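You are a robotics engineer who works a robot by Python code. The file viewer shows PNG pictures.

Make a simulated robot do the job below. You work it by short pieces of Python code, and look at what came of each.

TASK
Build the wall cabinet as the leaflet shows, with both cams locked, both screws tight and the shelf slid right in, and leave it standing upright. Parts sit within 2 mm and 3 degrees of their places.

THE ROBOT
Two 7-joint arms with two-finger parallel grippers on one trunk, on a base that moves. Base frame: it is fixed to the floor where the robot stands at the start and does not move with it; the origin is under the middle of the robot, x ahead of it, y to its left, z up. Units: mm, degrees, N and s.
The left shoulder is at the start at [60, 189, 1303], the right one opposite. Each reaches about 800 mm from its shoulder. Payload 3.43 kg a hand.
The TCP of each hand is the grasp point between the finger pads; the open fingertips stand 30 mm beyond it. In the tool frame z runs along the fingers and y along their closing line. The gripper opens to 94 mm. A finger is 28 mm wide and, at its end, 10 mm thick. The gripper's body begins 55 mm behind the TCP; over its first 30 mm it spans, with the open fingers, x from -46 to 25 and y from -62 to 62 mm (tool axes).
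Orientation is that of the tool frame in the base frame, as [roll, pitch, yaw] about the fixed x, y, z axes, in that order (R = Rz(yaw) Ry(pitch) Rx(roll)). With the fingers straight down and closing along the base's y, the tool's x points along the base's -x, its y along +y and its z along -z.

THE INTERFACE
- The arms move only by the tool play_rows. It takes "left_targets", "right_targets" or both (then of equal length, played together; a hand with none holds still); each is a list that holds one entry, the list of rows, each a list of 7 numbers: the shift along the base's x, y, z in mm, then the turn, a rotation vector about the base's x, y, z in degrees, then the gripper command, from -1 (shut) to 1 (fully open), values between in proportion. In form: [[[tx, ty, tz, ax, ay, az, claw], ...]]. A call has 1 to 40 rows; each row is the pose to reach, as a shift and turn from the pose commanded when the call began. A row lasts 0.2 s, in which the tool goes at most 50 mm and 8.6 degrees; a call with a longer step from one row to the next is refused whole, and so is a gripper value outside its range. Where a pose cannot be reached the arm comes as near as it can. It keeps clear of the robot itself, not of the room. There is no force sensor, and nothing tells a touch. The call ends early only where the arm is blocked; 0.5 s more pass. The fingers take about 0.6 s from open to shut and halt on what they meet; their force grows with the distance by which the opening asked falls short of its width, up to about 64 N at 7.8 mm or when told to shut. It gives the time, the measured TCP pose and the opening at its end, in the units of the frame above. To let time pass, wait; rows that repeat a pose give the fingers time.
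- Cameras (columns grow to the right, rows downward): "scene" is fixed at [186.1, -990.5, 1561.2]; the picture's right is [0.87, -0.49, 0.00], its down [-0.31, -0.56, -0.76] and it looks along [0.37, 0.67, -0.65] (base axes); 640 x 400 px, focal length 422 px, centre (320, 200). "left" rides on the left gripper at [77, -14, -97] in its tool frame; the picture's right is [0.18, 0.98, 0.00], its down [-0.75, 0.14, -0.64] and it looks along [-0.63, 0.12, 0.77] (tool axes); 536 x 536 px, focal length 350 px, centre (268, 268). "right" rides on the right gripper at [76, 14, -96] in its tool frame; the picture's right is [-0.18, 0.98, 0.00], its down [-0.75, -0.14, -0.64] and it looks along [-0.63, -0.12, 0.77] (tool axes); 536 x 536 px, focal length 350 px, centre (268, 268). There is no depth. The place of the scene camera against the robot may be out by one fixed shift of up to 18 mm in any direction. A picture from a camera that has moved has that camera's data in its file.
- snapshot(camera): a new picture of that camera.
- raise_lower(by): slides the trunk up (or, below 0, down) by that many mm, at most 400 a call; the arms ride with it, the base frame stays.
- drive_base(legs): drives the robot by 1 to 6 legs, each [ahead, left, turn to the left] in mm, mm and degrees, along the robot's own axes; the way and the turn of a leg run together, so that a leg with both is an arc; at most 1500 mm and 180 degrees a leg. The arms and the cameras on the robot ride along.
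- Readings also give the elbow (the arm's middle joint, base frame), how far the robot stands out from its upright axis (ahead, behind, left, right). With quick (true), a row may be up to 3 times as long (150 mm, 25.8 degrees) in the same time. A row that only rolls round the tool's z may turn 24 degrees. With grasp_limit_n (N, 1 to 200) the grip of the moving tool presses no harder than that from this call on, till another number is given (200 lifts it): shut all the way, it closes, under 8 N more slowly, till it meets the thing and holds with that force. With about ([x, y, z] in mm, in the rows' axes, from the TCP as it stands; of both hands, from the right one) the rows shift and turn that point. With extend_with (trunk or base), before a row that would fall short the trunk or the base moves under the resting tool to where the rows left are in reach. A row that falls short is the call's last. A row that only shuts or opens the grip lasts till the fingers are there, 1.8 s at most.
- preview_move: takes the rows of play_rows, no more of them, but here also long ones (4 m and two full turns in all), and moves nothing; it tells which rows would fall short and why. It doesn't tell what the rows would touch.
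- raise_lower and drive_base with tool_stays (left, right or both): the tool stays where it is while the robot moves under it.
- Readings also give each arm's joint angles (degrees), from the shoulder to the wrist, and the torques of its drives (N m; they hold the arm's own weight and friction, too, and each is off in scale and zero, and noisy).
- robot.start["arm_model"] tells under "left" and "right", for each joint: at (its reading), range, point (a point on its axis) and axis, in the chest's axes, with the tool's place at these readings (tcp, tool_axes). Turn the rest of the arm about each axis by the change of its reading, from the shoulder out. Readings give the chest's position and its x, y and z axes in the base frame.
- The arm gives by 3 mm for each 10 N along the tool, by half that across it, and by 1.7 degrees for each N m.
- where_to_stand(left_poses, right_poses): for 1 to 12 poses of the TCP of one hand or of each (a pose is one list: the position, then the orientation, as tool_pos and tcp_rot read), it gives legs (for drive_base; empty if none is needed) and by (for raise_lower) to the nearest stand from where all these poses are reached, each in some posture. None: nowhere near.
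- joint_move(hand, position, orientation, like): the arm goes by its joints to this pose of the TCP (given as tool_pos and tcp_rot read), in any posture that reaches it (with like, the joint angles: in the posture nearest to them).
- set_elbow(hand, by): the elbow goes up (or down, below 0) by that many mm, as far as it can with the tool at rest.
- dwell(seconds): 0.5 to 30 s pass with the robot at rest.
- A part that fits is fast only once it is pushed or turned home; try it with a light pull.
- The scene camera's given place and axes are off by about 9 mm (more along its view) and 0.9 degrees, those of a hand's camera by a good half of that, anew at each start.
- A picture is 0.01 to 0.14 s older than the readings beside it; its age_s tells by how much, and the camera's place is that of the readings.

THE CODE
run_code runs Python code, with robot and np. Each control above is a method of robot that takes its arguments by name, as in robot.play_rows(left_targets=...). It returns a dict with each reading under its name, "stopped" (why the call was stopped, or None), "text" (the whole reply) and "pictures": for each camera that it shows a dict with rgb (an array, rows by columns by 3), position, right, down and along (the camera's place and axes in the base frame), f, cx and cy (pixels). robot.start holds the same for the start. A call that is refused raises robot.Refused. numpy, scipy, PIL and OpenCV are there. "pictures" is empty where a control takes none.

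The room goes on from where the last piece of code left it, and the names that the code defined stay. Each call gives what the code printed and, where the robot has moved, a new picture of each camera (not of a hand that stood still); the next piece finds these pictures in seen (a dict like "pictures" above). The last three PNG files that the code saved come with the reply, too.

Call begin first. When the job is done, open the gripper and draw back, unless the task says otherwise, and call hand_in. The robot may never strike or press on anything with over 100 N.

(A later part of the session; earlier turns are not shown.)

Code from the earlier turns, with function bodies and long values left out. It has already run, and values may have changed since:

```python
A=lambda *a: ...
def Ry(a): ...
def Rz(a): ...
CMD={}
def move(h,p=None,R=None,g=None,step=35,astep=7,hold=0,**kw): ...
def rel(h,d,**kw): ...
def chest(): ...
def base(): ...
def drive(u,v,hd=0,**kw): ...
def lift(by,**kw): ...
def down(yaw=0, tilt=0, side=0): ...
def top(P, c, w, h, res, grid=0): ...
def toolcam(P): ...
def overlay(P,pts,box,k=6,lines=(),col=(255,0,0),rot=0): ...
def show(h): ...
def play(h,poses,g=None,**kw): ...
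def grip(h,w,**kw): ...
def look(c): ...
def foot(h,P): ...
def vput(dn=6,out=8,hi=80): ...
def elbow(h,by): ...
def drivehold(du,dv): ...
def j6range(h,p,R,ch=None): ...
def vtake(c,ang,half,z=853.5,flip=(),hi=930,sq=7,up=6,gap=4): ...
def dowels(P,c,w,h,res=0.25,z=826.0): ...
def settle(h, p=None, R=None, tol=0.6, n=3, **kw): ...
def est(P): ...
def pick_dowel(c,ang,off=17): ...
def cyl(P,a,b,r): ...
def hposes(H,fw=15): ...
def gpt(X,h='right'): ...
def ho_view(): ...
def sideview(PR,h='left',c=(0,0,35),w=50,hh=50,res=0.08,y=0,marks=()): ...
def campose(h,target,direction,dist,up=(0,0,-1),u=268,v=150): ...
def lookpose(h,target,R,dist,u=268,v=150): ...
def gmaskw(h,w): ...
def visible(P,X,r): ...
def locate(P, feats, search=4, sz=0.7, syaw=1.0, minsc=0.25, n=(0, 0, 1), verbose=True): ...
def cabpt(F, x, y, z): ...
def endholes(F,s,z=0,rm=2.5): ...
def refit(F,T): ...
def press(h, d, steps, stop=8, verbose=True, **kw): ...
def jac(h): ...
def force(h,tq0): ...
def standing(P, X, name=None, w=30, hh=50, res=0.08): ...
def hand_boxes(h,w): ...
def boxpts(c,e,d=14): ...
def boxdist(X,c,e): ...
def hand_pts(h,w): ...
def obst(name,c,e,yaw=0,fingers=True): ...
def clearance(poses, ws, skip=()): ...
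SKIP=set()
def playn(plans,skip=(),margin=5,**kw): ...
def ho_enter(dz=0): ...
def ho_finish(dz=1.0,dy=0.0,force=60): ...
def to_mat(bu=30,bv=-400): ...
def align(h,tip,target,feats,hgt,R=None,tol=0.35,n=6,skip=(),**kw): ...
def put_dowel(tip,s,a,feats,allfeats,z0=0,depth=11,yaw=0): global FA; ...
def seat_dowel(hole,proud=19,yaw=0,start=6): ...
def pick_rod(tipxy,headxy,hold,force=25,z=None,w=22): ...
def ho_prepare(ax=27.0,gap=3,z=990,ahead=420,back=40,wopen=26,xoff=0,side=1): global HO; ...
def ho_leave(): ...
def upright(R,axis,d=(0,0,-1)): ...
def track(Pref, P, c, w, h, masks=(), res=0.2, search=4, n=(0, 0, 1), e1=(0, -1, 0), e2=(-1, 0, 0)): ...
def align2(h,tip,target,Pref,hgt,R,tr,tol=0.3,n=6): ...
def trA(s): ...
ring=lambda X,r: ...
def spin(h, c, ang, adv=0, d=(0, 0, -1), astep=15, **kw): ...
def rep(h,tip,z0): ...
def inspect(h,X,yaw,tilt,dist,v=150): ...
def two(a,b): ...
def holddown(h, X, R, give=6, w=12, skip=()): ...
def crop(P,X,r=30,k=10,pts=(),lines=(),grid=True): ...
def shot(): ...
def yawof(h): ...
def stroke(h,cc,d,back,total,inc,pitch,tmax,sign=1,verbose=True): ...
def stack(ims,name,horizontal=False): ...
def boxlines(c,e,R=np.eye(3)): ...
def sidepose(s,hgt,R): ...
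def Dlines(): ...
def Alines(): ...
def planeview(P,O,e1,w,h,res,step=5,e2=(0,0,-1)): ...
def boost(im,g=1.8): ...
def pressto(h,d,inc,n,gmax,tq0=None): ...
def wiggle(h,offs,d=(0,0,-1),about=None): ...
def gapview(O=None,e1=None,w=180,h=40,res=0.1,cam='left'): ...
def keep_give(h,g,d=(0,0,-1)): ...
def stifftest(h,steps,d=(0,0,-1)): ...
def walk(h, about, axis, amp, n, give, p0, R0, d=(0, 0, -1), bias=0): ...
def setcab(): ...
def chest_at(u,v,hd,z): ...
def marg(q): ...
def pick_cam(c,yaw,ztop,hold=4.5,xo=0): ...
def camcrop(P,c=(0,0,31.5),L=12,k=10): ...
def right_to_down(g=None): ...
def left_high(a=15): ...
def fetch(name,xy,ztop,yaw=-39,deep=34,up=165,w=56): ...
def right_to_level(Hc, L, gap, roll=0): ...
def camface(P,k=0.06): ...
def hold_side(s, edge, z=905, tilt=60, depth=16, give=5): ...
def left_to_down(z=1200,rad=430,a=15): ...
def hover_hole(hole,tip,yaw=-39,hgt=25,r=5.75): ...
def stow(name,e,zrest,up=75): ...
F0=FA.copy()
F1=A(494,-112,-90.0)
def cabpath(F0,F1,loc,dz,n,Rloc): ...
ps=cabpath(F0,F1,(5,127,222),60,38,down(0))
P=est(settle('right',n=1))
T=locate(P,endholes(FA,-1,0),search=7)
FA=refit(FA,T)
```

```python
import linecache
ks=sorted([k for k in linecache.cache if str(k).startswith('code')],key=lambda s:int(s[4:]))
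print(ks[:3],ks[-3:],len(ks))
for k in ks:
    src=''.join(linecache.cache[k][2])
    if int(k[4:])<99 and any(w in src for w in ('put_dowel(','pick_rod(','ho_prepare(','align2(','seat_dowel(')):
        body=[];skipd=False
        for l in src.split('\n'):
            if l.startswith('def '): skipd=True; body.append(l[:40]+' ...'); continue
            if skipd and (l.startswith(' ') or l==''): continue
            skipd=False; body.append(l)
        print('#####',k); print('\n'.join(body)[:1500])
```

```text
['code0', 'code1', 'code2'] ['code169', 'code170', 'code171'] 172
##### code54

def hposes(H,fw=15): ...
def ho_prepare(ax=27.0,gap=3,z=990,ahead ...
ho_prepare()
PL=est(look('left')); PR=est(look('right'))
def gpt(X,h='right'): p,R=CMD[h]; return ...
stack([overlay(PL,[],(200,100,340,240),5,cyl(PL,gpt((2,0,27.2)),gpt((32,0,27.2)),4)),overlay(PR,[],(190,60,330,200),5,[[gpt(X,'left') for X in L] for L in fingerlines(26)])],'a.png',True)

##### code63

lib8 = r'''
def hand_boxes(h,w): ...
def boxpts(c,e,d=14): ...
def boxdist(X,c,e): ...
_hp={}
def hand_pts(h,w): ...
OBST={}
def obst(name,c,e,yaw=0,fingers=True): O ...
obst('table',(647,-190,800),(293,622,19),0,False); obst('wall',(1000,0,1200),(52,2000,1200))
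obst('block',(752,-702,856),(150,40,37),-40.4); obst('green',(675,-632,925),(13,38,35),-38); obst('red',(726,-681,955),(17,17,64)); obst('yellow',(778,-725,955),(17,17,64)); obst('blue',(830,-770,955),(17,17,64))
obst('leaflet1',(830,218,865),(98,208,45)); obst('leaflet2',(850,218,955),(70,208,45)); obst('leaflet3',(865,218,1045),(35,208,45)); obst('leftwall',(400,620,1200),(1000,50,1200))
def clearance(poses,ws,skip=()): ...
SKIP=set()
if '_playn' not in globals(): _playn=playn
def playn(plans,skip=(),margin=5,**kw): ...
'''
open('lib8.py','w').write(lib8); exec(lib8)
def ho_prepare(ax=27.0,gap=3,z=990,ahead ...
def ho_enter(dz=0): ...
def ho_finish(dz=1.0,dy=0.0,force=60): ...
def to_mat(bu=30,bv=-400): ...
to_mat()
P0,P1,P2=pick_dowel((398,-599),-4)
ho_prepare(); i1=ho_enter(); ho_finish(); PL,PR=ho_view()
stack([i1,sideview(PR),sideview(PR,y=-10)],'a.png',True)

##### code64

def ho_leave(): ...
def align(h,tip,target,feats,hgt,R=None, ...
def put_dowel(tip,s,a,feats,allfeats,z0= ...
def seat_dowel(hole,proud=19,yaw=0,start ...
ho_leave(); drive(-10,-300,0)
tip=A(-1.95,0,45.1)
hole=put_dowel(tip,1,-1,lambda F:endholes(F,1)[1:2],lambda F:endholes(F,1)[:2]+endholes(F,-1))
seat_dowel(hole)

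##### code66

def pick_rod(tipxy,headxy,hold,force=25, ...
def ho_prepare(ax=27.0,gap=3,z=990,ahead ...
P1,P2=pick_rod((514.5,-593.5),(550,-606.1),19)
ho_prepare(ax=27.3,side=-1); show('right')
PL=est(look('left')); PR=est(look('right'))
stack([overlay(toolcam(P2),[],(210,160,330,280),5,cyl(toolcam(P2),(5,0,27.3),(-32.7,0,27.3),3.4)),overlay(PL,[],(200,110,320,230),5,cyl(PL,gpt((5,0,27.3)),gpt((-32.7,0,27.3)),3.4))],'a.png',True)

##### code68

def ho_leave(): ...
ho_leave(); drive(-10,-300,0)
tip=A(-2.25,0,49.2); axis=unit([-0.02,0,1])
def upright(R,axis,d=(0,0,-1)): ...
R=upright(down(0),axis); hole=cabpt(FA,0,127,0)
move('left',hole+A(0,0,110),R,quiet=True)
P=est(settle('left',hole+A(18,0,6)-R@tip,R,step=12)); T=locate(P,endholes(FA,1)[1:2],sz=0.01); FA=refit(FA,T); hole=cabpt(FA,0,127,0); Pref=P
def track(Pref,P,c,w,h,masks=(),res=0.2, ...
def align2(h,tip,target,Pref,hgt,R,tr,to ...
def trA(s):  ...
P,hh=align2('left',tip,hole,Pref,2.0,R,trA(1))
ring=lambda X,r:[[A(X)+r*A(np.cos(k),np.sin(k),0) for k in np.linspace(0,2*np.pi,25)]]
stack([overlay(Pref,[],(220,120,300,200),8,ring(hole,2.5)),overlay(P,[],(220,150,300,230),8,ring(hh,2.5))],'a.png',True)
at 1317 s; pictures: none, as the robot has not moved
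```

```python
def showcode(n,maxlen=2500,defs=False):
    src=''.join(linecache.cache['code%d'%n][2]); body=[];skipd=False
    for l in src.split('\n'):
        if not defs:
            if l.startswith('def '): skipd=True; body.append(l[:40]+' ...'); continue
            if skipd and (l.startswith(' ') or l==''): continue
        skipd=False; body.append(l)
    print('#####',n); print('\n'.join(body)[:maxlen])
for n in [65,67,69,70,71,72,73,76,77,78,79,80,81,82,83,84,85,86,87,88,89,90,91,92,93]: showcode(n,700)
```

```text
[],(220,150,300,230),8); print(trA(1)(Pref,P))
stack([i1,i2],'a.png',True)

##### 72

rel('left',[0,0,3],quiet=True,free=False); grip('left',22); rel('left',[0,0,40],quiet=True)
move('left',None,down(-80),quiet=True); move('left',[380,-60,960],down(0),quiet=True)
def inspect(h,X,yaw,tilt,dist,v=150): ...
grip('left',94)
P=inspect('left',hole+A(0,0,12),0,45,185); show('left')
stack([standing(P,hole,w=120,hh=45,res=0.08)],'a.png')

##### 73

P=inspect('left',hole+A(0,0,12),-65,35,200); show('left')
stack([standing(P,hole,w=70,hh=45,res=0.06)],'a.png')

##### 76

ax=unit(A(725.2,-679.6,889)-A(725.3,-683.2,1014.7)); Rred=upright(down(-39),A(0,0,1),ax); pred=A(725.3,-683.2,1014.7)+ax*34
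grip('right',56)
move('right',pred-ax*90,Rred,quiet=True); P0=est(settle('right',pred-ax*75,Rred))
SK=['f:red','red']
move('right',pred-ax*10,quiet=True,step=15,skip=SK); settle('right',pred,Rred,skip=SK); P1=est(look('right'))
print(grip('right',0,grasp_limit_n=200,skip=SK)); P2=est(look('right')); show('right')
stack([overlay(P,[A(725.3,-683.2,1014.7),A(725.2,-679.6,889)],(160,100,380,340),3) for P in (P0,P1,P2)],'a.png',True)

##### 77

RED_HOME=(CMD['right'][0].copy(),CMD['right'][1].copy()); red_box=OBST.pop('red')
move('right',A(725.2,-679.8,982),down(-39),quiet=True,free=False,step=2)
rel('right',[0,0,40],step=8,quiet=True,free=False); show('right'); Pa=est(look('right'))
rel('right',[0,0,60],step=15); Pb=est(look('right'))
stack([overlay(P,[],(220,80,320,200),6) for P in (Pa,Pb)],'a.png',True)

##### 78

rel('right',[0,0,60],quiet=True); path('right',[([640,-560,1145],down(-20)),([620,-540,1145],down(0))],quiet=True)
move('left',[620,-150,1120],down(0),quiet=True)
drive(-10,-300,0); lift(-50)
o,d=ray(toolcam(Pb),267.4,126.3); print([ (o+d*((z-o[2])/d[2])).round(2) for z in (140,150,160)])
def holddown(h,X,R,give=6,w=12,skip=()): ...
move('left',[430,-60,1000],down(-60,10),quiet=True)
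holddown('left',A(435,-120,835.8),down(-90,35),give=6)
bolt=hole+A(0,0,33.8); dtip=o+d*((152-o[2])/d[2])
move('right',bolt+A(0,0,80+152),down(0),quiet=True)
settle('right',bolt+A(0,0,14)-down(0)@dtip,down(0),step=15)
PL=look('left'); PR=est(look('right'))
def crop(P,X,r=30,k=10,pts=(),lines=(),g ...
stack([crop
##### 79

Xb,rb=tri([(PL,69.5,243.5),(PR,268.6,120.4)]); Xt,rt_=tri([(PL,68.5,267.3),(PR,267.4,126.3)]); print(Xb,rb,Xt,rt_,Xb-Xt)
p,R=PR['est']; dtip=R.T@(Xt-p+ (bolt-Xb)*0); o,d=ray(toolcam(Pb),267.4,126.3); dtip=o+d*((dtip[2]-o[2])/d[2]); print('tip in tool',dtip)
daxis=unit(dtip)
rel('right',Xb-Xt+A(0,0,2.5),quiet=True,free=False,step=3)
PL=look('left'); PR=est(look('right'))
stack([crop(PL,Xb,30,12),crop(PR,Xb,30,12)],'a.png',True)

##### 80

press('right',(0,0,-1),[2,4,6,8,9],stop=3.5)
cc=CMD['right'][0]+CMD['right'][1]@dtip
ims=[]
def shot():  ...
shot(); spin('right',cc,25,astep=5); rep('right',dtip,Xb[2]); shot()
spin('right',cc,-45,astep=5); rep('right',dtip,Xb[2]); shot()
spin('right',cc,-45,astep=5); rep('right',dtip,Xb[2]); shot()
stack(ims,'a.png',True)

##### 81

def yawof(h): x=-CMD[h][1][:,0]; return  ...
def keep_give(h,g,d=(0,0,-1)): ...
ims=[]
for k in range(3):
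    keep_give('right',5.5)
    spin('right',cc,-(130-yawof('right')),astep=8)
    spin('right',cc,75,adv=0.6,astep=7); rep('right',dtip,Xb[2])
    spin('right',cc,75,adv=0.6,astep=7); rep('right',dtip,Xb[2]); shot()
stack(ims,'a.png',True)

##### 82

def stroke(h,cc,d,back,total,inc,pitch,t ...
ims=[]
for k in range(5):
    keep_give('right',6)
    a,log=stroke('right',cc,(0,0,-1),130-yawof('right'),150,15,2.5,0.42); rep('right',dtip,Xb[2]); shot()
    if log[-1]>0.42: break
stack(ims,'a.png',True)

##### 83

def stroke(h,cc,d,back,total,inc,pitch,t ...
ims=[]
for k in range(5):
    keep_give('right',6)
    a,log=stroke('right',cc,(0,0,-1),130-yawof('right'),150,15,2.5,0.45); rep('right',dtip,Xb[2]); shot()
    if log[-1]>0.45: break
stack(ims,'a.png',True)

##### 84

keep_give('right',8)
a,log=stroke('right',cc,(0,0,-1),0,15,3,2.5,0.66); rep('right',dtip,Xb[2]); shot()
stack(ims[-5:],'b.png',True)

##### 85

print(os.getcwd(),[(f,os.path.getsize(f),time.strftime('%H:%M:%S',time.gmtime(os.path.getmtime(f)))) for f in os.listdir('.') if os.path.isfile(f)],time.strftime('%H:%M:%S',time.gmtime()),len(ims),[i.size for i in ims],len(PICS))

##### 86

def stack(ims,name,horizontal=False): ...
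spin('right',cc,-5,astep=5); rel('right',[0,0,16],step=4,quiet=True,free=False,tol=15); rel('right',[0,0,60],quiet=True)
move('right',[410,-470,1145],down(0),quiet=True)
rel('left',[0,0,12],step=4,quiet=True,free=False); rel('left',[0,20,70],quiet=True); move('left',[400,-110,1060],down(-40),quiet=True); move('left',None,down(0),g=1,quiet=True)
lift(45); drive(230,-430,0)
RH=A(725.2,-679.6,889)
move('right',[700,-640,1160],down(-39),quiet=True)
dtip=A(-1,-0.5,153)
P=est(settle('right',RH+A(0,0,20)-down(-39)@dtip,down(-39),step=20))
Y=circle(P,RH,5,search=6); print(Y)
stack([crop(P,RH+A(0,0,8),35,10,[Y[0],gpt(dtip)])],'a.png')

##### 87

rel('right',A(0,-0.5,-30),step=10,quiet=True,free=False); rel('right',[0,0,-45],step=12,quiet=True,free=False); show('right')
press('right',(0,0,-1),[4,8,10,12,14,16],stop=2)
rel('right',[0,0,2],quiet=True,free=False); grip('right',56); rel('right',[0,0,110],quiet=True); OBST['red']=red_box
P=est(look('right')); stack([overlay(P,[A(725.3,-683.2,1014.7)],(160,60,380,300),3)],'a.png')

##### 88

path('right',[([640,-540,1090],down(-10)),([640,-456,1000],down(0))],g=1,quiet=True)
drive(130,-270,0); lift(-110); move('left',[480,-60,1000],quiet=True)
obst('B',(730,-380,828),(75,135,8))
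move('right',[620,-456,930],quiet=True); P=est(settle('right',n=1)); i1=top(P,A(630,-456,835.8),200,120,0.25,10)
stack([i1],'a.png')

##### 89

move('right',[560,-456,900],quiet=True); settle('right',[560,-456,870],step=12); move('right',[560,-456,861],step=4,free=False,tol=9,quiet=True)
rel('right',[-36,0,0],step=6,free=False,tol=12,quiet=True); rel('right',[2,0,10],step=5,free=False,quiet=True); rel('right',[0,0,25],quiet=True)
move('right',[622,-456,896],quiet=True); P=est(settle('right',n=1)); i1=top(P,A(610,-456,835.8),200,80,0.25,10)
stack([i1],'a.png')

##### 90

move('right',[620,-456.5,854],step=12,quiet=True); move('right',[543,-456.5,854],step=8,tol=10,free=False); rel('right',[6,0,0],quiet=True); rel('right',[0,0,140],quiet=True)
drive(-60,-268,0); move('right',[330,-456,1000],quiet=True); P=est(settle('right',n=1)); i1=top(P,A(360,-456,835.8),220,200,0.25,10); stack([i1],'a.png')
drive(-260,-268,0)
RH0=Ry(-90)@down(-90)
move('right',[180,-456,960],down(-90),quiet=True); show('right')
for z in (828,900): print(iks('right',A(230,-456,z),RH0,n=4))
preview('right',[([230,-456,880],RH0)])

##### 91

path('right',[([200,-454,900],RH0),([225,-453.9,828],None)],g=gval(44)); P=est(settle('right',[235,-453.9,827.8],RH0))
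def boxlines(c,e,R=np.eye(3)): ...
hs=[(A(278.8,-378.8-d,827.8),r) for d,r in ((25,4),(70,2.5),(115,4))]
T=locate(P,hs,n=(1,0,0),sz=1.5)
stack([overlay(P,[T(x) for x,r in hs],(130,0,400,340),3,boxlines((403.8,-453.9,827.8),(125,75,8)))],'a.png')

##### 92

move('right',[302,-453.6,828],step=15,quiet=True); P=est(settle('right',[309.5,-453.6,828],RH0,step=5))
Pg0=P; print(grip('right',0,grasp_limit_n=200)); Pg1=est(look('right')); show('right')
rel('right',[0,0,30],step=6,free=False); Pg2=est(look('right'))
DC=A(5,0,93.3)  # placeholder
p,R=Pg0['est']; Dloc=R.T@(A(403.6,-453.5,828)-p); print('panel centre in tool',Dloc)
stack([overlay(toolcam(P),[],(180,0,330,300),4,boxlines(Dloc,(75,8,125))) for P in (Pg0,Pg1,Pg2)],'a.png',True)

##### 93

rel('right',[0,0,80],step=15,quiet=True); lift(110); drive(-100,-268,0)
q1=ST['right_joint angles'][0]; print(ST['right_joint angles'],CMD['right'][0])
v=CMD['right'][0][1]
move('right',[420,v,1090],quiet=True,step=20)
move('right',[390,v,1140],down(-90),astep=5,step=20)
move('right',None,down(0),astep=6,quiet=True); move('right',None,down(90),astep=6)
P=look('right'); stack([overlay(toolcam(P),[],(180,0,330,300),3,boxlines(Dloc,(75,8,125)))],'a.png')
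at 1317 s; pictures: none, as the robot has not moved
```

```python
for n in [65,67,69,70,71,94,95,96,97,98]: showcode(n,1500)
```

```text
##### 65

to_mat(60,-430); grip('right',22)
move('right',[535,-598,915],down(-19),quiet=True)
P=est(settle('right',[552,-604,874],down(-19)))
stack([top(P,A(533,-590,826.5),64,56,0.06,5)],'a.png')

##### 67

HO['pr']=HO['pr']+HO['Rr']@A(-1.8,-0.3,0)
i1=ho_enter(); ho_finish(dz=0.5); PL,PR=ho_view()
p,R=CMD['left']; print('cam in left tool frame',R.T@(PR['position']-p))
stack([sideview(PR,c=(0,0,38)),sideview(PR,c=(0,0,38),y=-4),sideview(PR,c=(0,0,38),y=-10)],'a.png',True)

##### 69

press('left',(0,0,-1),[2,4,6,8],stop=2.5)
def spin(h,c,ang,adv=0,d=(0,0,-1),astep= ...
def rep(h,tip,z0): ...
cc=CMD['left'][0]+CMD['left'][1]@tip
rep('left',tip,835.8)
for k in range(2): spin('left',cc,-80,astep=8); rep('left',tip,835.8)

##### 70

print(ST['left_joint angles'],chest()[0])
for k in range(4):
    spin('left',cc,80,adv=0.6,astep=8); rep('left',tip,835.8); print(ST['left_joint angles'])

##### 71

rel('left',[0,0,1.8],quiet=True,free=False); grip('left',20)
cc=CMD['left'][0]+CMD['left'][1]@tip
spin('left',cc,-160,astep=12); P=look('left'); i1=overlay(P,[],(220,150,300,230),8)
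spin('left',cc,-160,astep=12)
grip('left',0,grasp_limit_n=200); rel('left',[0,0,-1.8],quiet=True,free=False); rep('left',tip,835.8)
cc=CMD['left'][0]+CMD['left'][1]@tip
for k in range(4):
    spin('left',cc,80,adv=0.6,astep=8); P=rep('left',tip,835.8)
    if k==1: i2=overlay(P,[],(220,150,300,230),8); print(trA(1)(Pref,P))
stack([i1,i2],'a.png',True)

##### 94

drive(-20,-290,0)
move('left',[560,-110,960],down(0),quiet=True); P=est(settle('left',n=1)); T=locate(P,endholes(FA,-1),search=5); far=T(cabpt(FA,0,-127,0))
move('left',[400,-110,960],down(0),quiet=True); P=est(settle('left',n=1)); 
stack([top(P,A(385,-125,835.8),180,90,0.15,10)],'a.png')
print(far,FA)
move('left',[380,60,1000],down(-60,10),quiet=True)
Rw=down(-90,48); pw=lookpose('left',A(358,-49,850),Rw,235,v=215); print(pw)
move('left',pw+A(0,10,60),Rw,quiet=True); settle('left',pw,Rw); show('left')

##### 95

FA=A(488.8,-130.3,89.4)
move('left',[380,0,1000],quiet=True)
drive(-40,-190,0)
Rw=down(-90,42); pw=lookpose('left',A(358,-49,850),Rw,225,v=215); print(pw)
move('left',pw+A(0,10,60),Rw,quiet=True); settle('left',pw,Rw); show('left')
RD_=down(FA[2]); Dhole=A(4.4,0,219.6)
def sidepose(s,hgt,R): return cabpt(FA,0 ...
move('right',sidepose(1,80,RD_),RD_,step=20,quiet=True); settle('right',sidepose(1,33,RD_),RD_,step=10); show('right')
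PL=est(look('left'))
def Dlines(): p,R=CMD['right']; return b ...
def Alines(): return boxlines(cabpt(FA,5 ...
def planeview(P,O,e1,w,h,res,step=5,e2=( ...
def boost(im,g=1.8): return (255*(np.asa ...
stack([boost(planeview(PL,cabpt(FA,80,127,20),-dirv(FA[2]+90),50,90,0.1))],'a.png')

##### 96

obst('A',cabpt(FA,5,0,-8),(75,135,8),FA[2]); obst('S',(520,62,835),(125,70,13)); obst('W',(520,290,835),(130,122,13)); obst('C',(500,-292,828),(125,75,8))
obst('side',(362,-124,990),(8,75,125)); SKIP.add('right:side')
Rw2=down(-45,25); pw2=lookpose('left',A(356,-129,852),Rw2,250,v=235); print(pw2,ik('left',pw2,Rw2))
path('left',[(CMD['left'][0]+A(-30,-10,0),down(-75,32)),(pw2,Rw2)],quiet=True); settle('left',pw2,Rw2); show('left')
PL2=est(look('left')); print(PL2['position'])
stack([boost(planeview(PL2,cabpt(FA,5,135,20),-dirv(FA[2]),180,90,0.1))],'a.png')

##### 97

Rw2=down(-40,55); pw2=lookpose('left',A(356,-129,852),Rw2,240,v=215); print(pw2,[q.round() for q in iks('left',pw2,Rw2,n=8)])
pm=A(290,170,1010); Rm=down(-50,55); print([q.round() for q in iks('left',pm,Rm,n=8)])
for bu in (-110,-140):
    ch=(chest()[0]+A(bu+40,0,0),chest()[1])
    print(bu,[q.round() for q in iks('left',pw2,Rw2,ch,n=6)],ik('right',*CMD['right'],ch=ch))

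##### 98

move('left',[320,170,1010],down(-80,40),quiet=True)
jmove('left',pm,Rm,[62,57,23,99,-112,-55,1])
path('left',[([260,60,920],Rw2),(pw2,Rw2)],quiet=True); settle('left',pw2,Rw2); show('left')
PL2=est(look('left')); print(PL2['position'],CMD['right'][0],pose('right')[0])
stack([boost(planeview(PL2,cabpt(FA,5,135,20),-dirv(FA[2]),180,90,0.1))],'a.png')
at 1317 s; pictures: none, as the robot has not moved
```

```python
b=base(); move('left',A(b[0]+420,b[1]+260,1060),down(0),quiet=True); move('right',A(b[0]+440,b[1]-170,1050),down(0),quiet=True)
lift(1290-chest()[0][2])
to_mat(-20,-470)
P0,P1,P2=pick_dowel((404.3,-674.8),-8.3)
ho_prepare(); i1=ho_enter(); ho_finish(); PL,PR=ho_view()
stack([i1,sideview(PR),sideview(PR,y=-10)],'a.png',True)
```

```text
chest [  20.72  -25.36 1292.  ] None
base [ -15.88 -474.58   -0.3 ] None stands out [464.0, 251.0, 306.0, 261.0]
[(array([ 403.42, -674.17]), np.float64(-9.121109428829143), np.float64(32.49894956683676), np.float64(8.141611401443459))]
width 6.1 [-0.68  0.35  0.4 ]
width 6.1
left width 6.0
left width after 6.0
at 1356 s; pictures: scene, right, left, a.png
```

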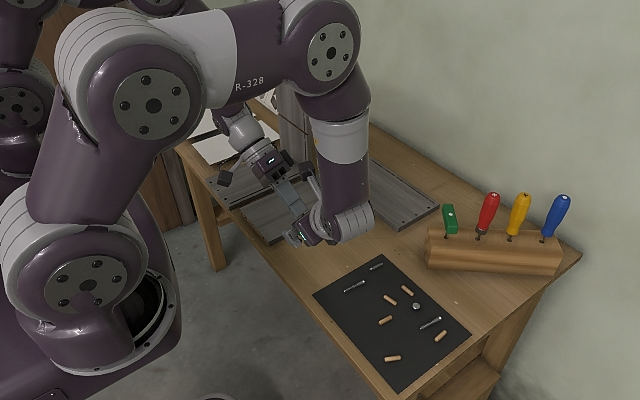

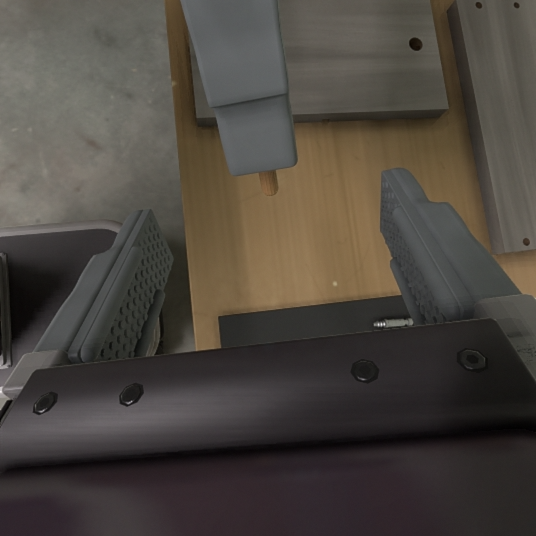

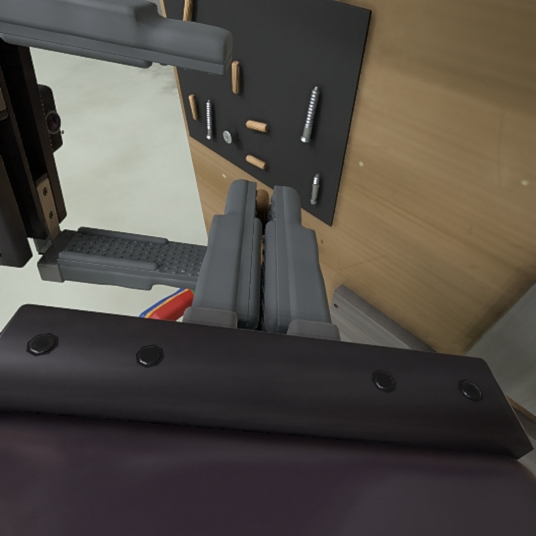

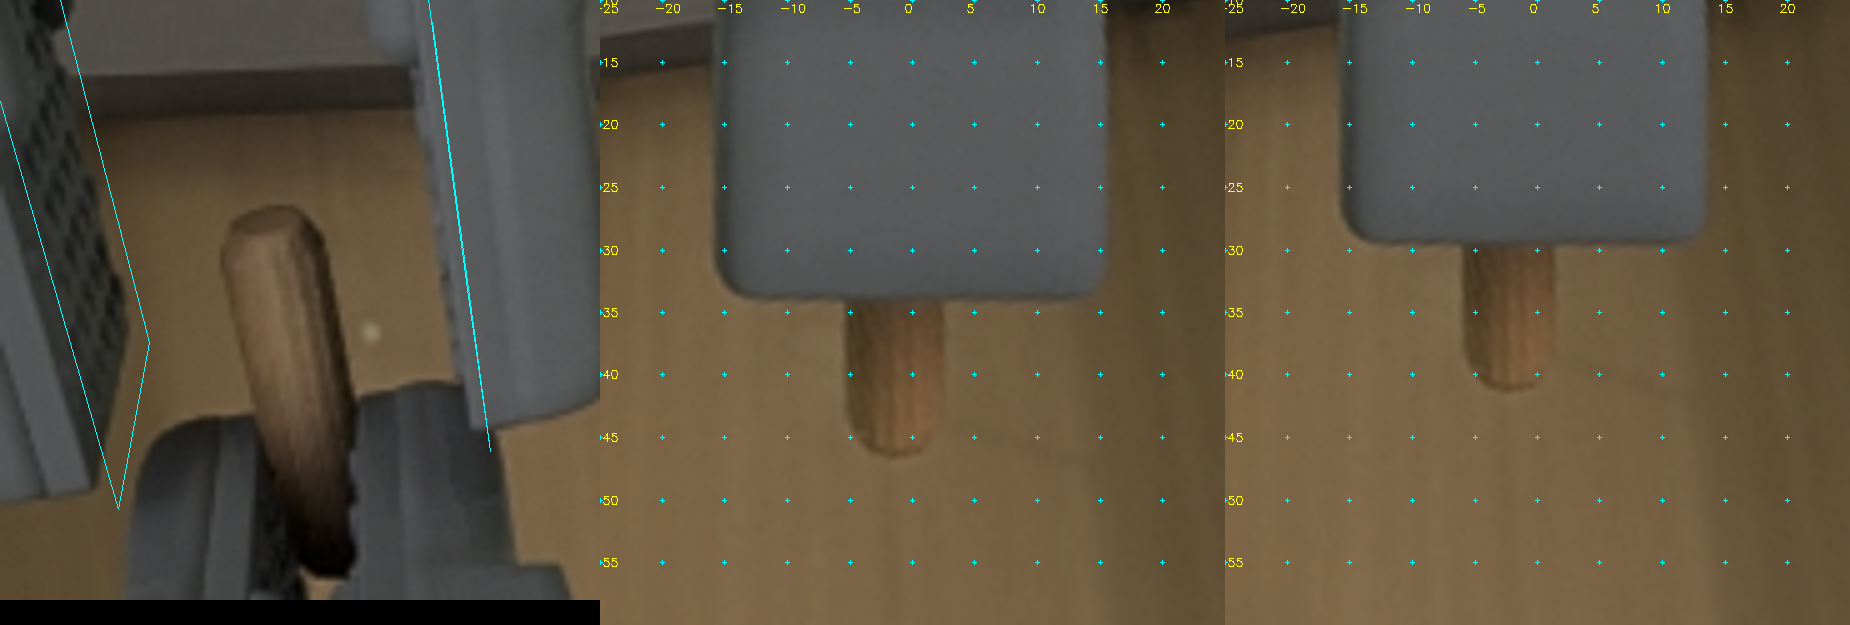

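```python
ho_leave(); drive(-30,-290,0)
SKIP.add('f:A')
tip=A(-0.5,0,46.0)
hole=put_dowel(tip,-1,-1,lambda F:endholes(F,-1)[1:],lambda F:endholes(F,-1))
seat_dowel(hole)
```

```text
base [ -32.18 -289.14   -0.1 ] None stands out [466.0, 256.0, 291.0, 267.0]
locate n=3 shift [-0.64  1.04  1.34] yaw -0.04 res px 0.39 sc [0.91, 0.99, 1.04]
FA [ 491.76 -111.26  -89.82]
locate n=2 shift [-0.56  0.24  0.3 ] yaw 0.08 res px 0.10 sc [0.96, 0.95]
  err [ 0.99 -0.54 -0.09]
  err [-0.16 -1.   -0.67]
  err [0.56 0.43 0.34]
  err [-0.28  0.3   0.41]
  err [-0.28  0.21  0.42]
  cmd 3.0 real 1.6 give 1.4 lat [ 0. -1.  0.] F [ 0. -0. -1.]
  cmd 6.0 real 4.8 give 1.2 lat [-0.5 -0.7  0. ] F [-1. -0. -1.]
  cmd 9.0 real 5.6 give 3.4 lat [0.4 0.2 0. ] F [-1.  0. -8.]
  cmd 4.0 real 0.8 give 3.2 lat [ 0.5 -0.7  0. ] F [ 1. -0. -4.]
  cmd 8.0 real 3.0 give 5.0 lat [0.6 0.1 0. ] F [ 3. -3. -8.]
  cmd 11.0 real 4.0 give 7.0 lat [ 0.8 -0.2  0. ] F [  2.  -1. -12.]
  cmd 14.0 real 5.3 give 8.7 lat [ 0.5 -0.7  0. ] F [  4.  -7. -17.]
tip depth about 10.87691208463184
  cmd 6.0 real 5.5 give 0.5 lat [0.3 0.1 0. ] F [ 0. -0. -1.]
  cmd 11.0 real 6.4 give 4.6 lat [-0.4 -0.3  0. ] F [  1.  -0. -12.]
  cmd 15.0 real 6.4 give 8.6 lat [ 0.7 -0.2  0. ] F [  3.  -4. -22.]
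  cmd 18.0 real 6.5 give 11.5 lat [ 0.7 -0.2  0. ] F [  4.  -5. -35.]
  cmd 20.0 real 6.5 give 13.5 lat [ 0.7 -0.2  0. ] F [  5.  -6. -38.]
proud 18.548207195939085
at 1380 s; pictures: scene, right, left
```

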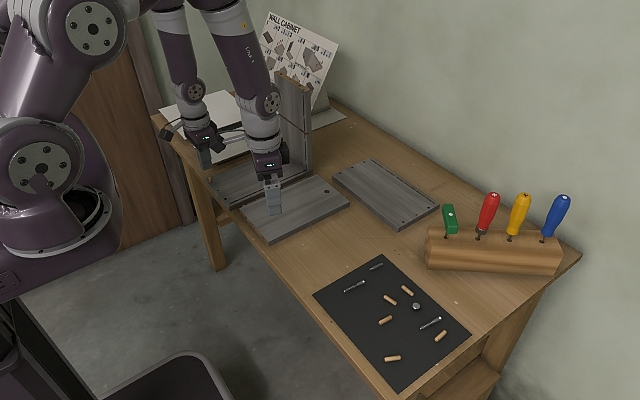

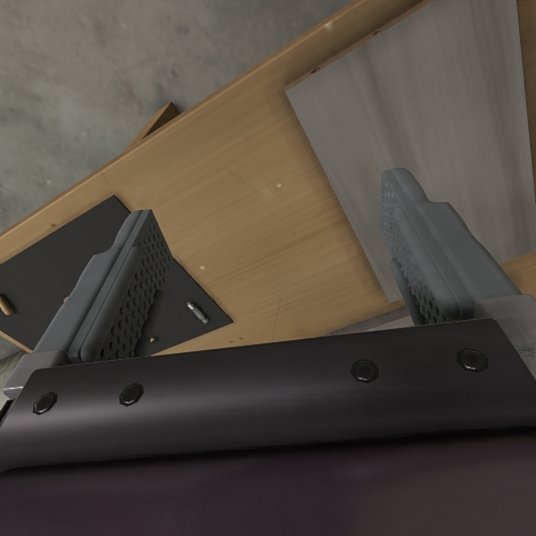

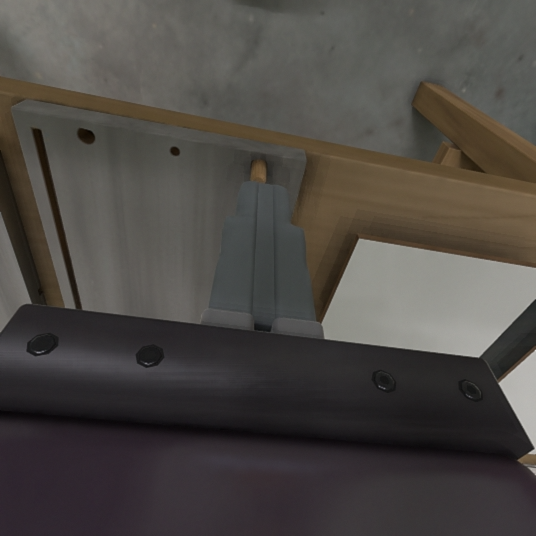

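```python
to_mat(-20,-520)
P0,P1,P2=pick_dowel((410.2,-753.2),-28.1)
ho_prepare(); i1=ho_enter(); ho_finish(); PL,PR=ho_view()
stack([i1,sideview(PR),sideview(PR,y=-13)],'a.png',True)
```

```text
base [ -20.88 -523.63   -0.3 ] None stands out [467.0, 252.0, 269.0, 262.0]
[(array([ 409.74, -752.44]), np.float64(-28.702861472013474), np.float64(32.54652001398346), np.float64(8.19640507833605))]
width 6.4 [ 0.45 -0.17 -0.21]
width 6.4
left width 5.8
left width after 5.8
at 1416 s; pictures: scene, right, left, a.png
```

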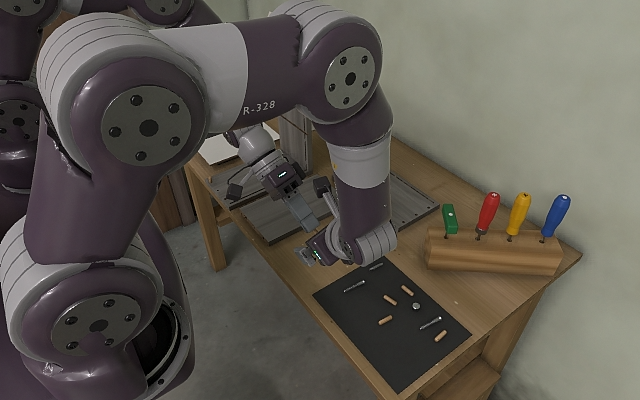

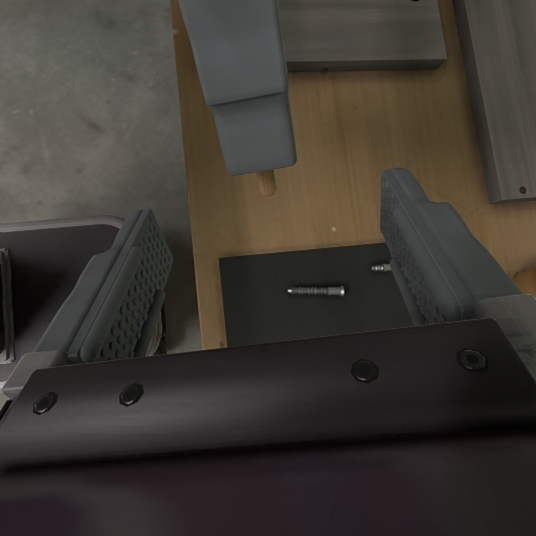

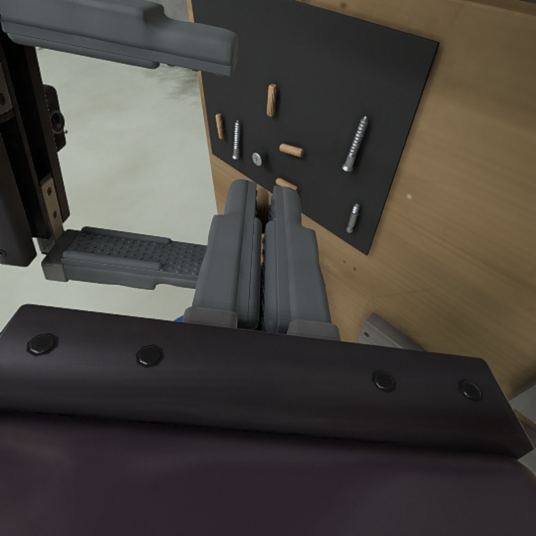

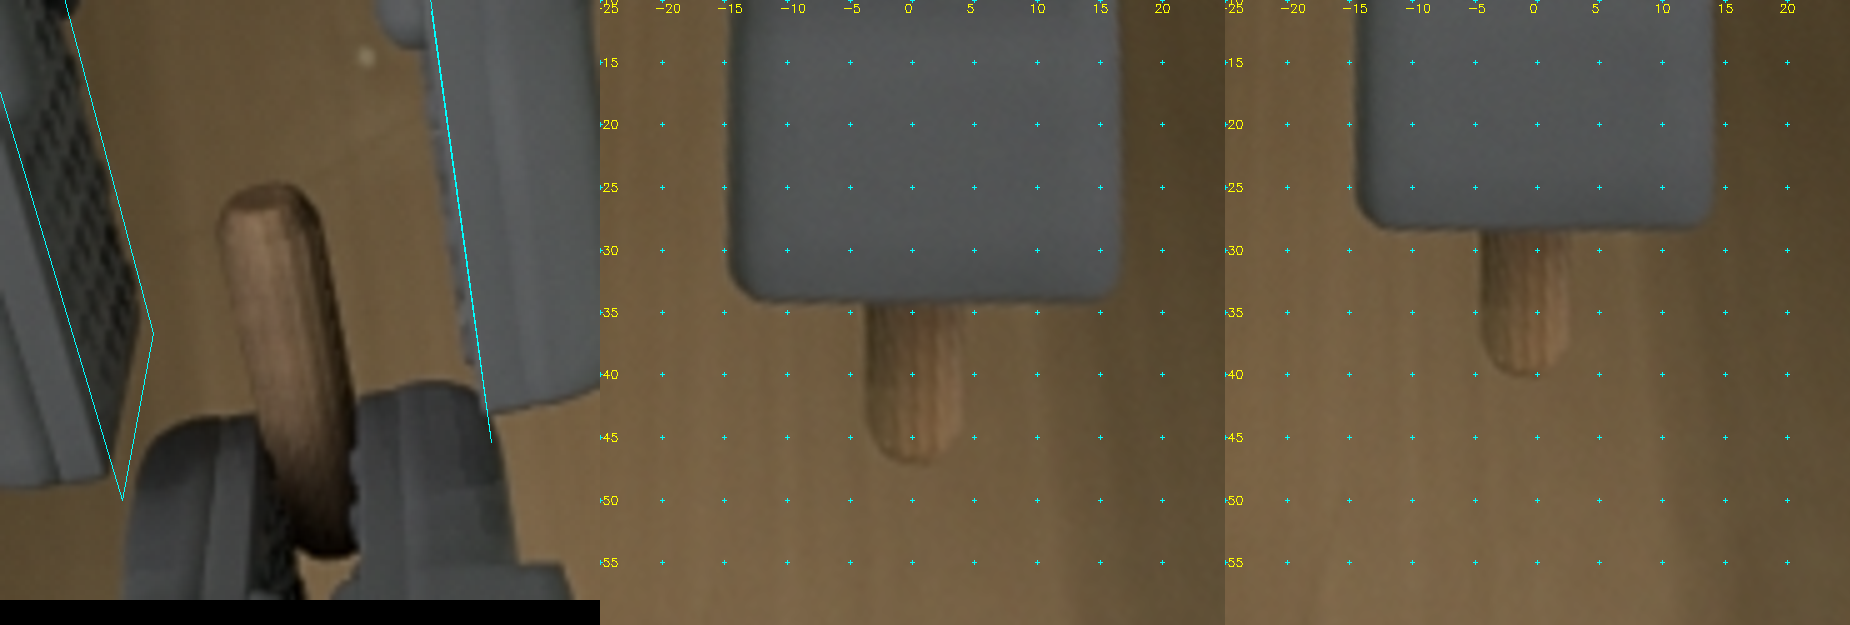

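```python
ho_leave(); drive(-30,-330,0)
tip=A(0.2,0,46.0)
hole=put_dowel(tip,-1,1,lambda F:endholes(F,-1)[1:2],lambda F:endholes(F,-1)[1:])
seat_dowel(hole)
```

```text
base [ -28.97 -328.03   -0.1 ] None stands out [462.0, 251.0, 287.0, 266.0]
locate n=2 shift [-0.34 -0.62  0.58] yaw 0.13 res px 0.09 sc [0.95, 0.96]
FA [ 491.36 -111.6   -89.69]
locate n=1 shift [ 0.56  1.75 -0.  ] yaw 0.00 res px 0.00 sc [0.96]
  err [ 0.96 -0.48 -1.9 ]
  err [ 0.22 -0.61 -0.06]
  err [-0.09  0.14  0.47]
  cmd 3.0 real 2.5 give 0.5 lat [-0.4  0.2  0. ] F [ 1.  0. -0.]
  cmd 6.0 real 5.5 give 0.5 lat [-0.8  0.5  0. ] F [-1.  2. -5.]
  cmd 9.0 real 7.4 give 1.6 lat [-0.3  0.9  0. ] F [ 1.  2. -5.]
  cmd 4.0 real 3.7 give 0.3 lat [-0.2 -0.2  0. ] F [ 2. -1. -4.]
  cmd 8.0 real 5.2 give 2.8 lat [0.3 0.1 0. ] F [-0. -3. -6.]
  cmd 11.0 real 8.8 give 2.2 lat [-0.4  0.3  0. ] F [ 1. -2. -6.]
  cmd 14.0 real 9.1 give 4.9 lat [-0.2  0.5  0. ] F [  1.  -3. -14.]
tip depth about 16.04646451372423
  cmd 6.0 real 4.4 give 1.6 lat [-1.2  0.2  0. ] F [ 1.  2. -8.]
  cmd 11.0 real 4.7 give 6.3 lat [-1.1  0.1  0. ] F [  3.  -2. -19.]
  cmd 15.0 real 5.8 give 9.2 lat [-0.9  0.1  0. ] F [  5.  -1. -29.]
  cmd 18.0 real 5.8 give 12.2 lat [-0.9 -0.1  0. ] F [  5.  -4. -37.]
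proud 19.499600378400714
at 1444 s; pictures: scene, right, left
```

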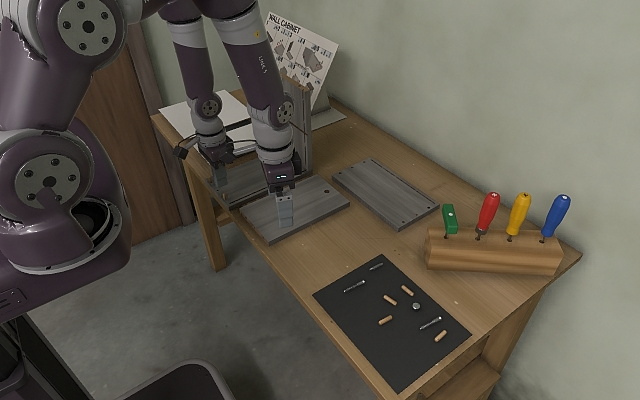

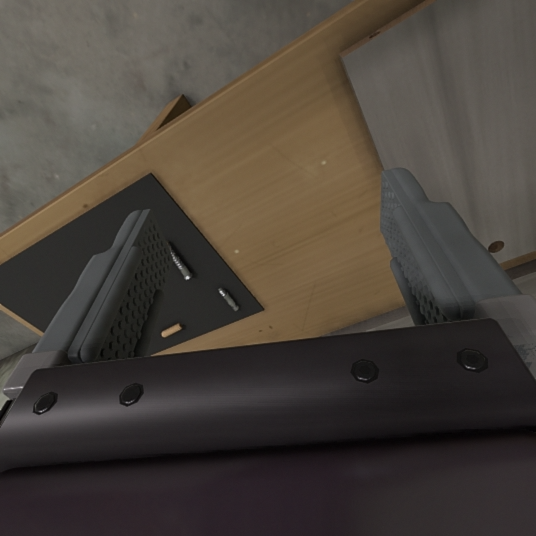

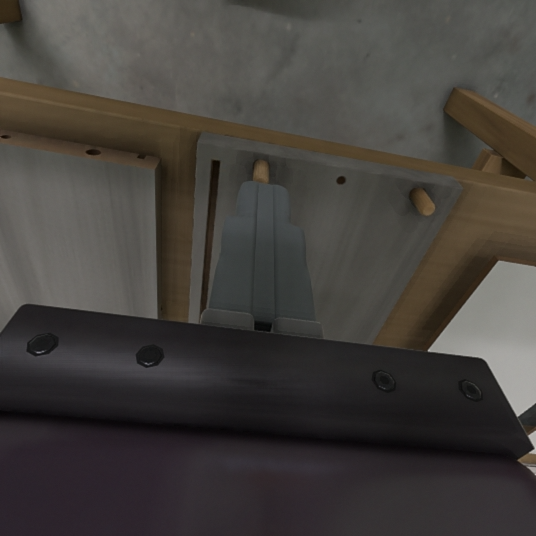

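```python
to_mat(50,-400); grip('right',22)
move('right',[535,-568,915],down(-3),quiet=True)
P=est(settle('right',[552,-569,874],down(-3)))
stack([top(P,A(533,-568,826.5),44,56,0.06,5)],'a.png')
```

```text
base [  47.33 -397.5    -0.3 ] None stands out [469.0, 256.0, 258.0, 263.0]
at 1455 s; pictures: scene, right, left, a.png
```

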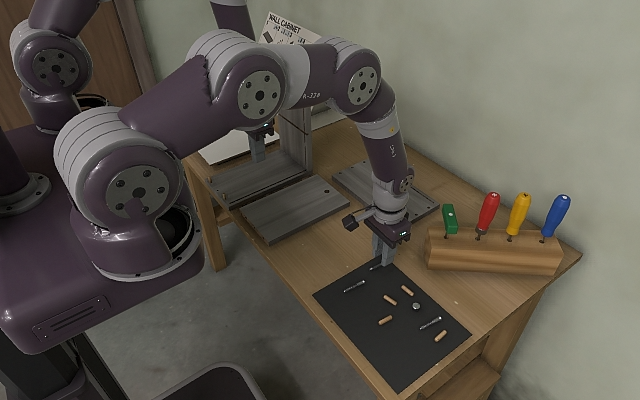

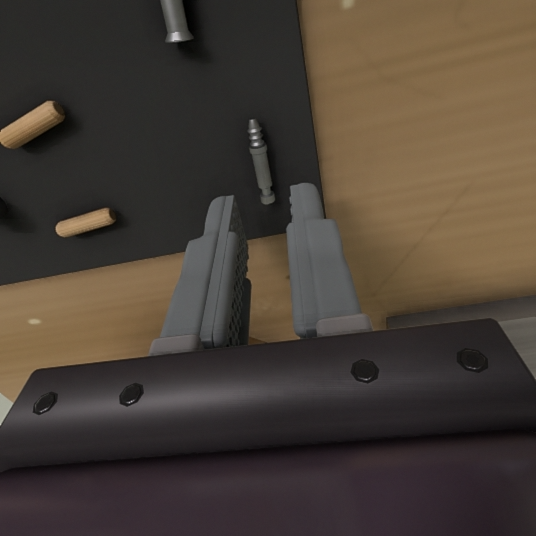

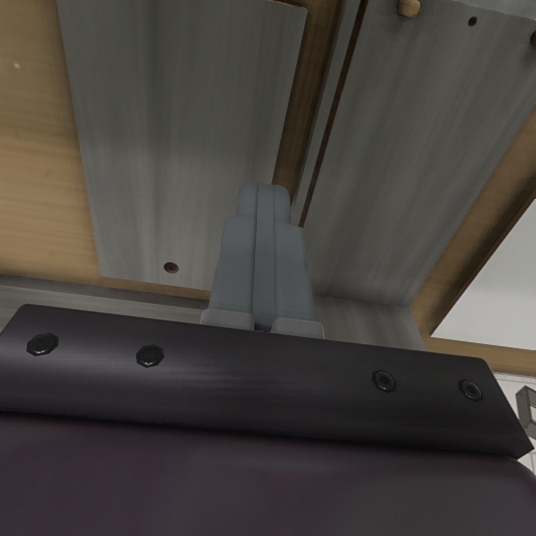

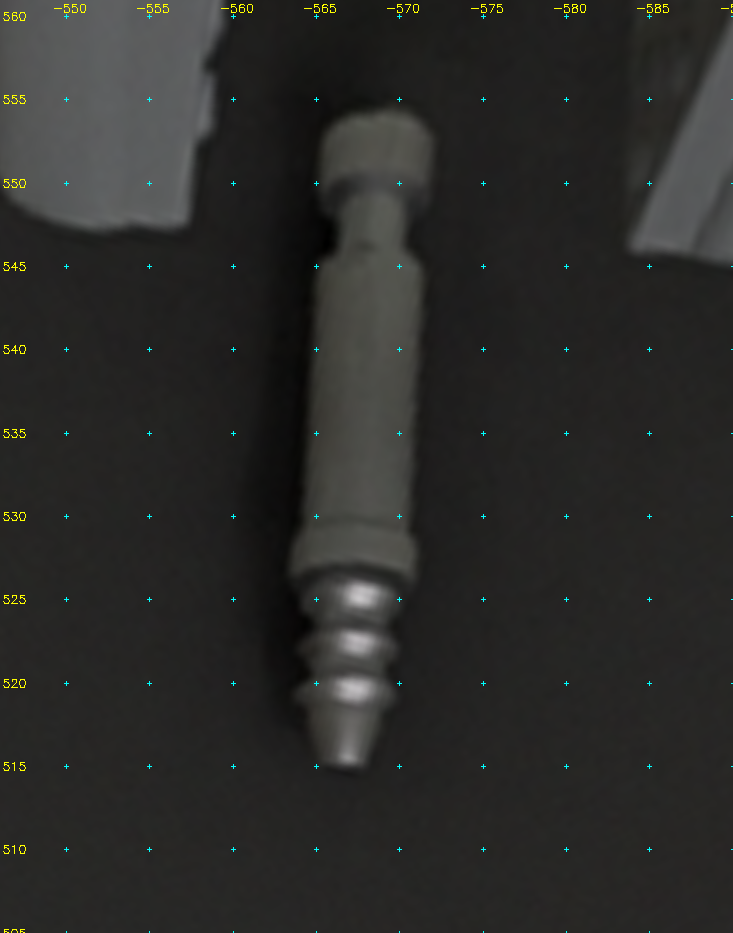

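```python
P1,P2=pick_rod((515.2,-566.6),(553,-568.7),19)
drive(0,-430,0)
ho_prepare(ax=27.3,side=-1); show('right')
PL=est(look('left')); PR=est(look('right'))
stack([overlay(toolcam(P2),[],(210,160,330,280),5,cyl(toolcam(P2),(5,0,27.3),(-32.7,0,27.3),3.4)),overlay(PL,[],(200,110,320,230),5,cyl(PL,gpt((5,0,27.3)),gpt((-32.7,0,27.3)),3.4))],'a.png',True)
```

```text
width 5.8 [ 0.67 -1.01 -0.12]
width 5.6
base [   0.51 -431.17   -0.1 ] None stands out [519.0, 256.0, 267.0, 258.0]
right t=1474.5 p [ 419.8 -462.2  997.5] rpy [-159.3   42.7  -75.5] w 5.6 | m-c [0.7 0.2 0.3] [-0.2 -0.  -0. ] q [  -3   17   89   53   86   44 -171]
at 1474 s; pictures: scene, right, left, a.png
```

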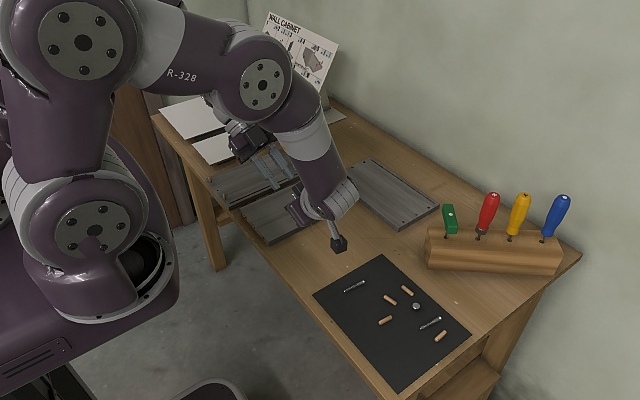

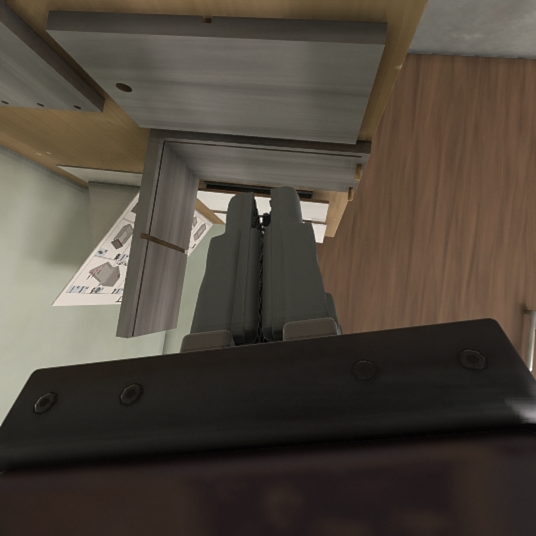

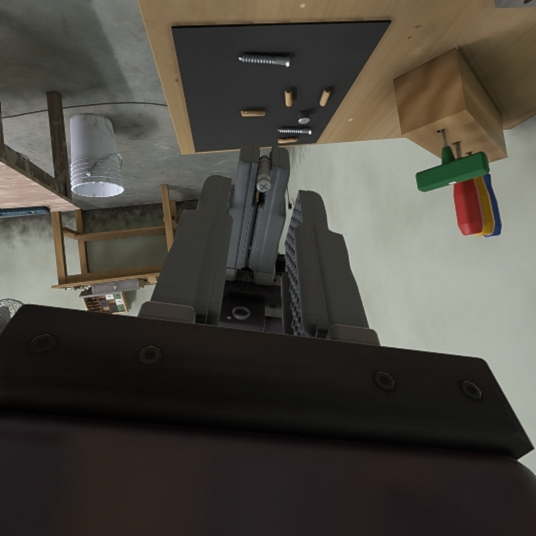

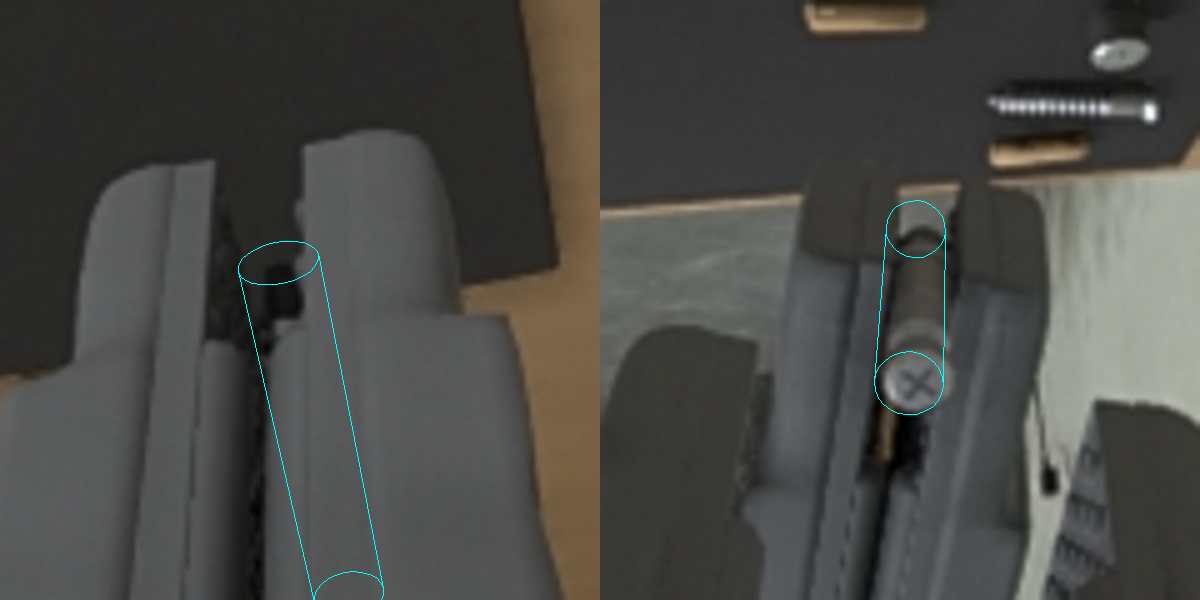

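```python
HO['pr']=HO['pr']+HO['Rr']@A(0,0.4,0)
i1=ho_enter(); ho_finish(dz=0.5); PL,PR=ho_view()
p,R=CMD['left']; print('cam in left tool frame',R.T@(PR['position']-p))
stack([sideview(PR,c=(0,0,38)),sideview(PR,c=(0,0,38),y=-4),sideview(PR,c=(0,0,38),y=-13)],'a.png',True)
```

```text
left width 4.5
left width after 4.5
cam in left tool frame [  12.06 -150.17  125.27]
at 1482 s; pictures: scene, right, left, a.png
```

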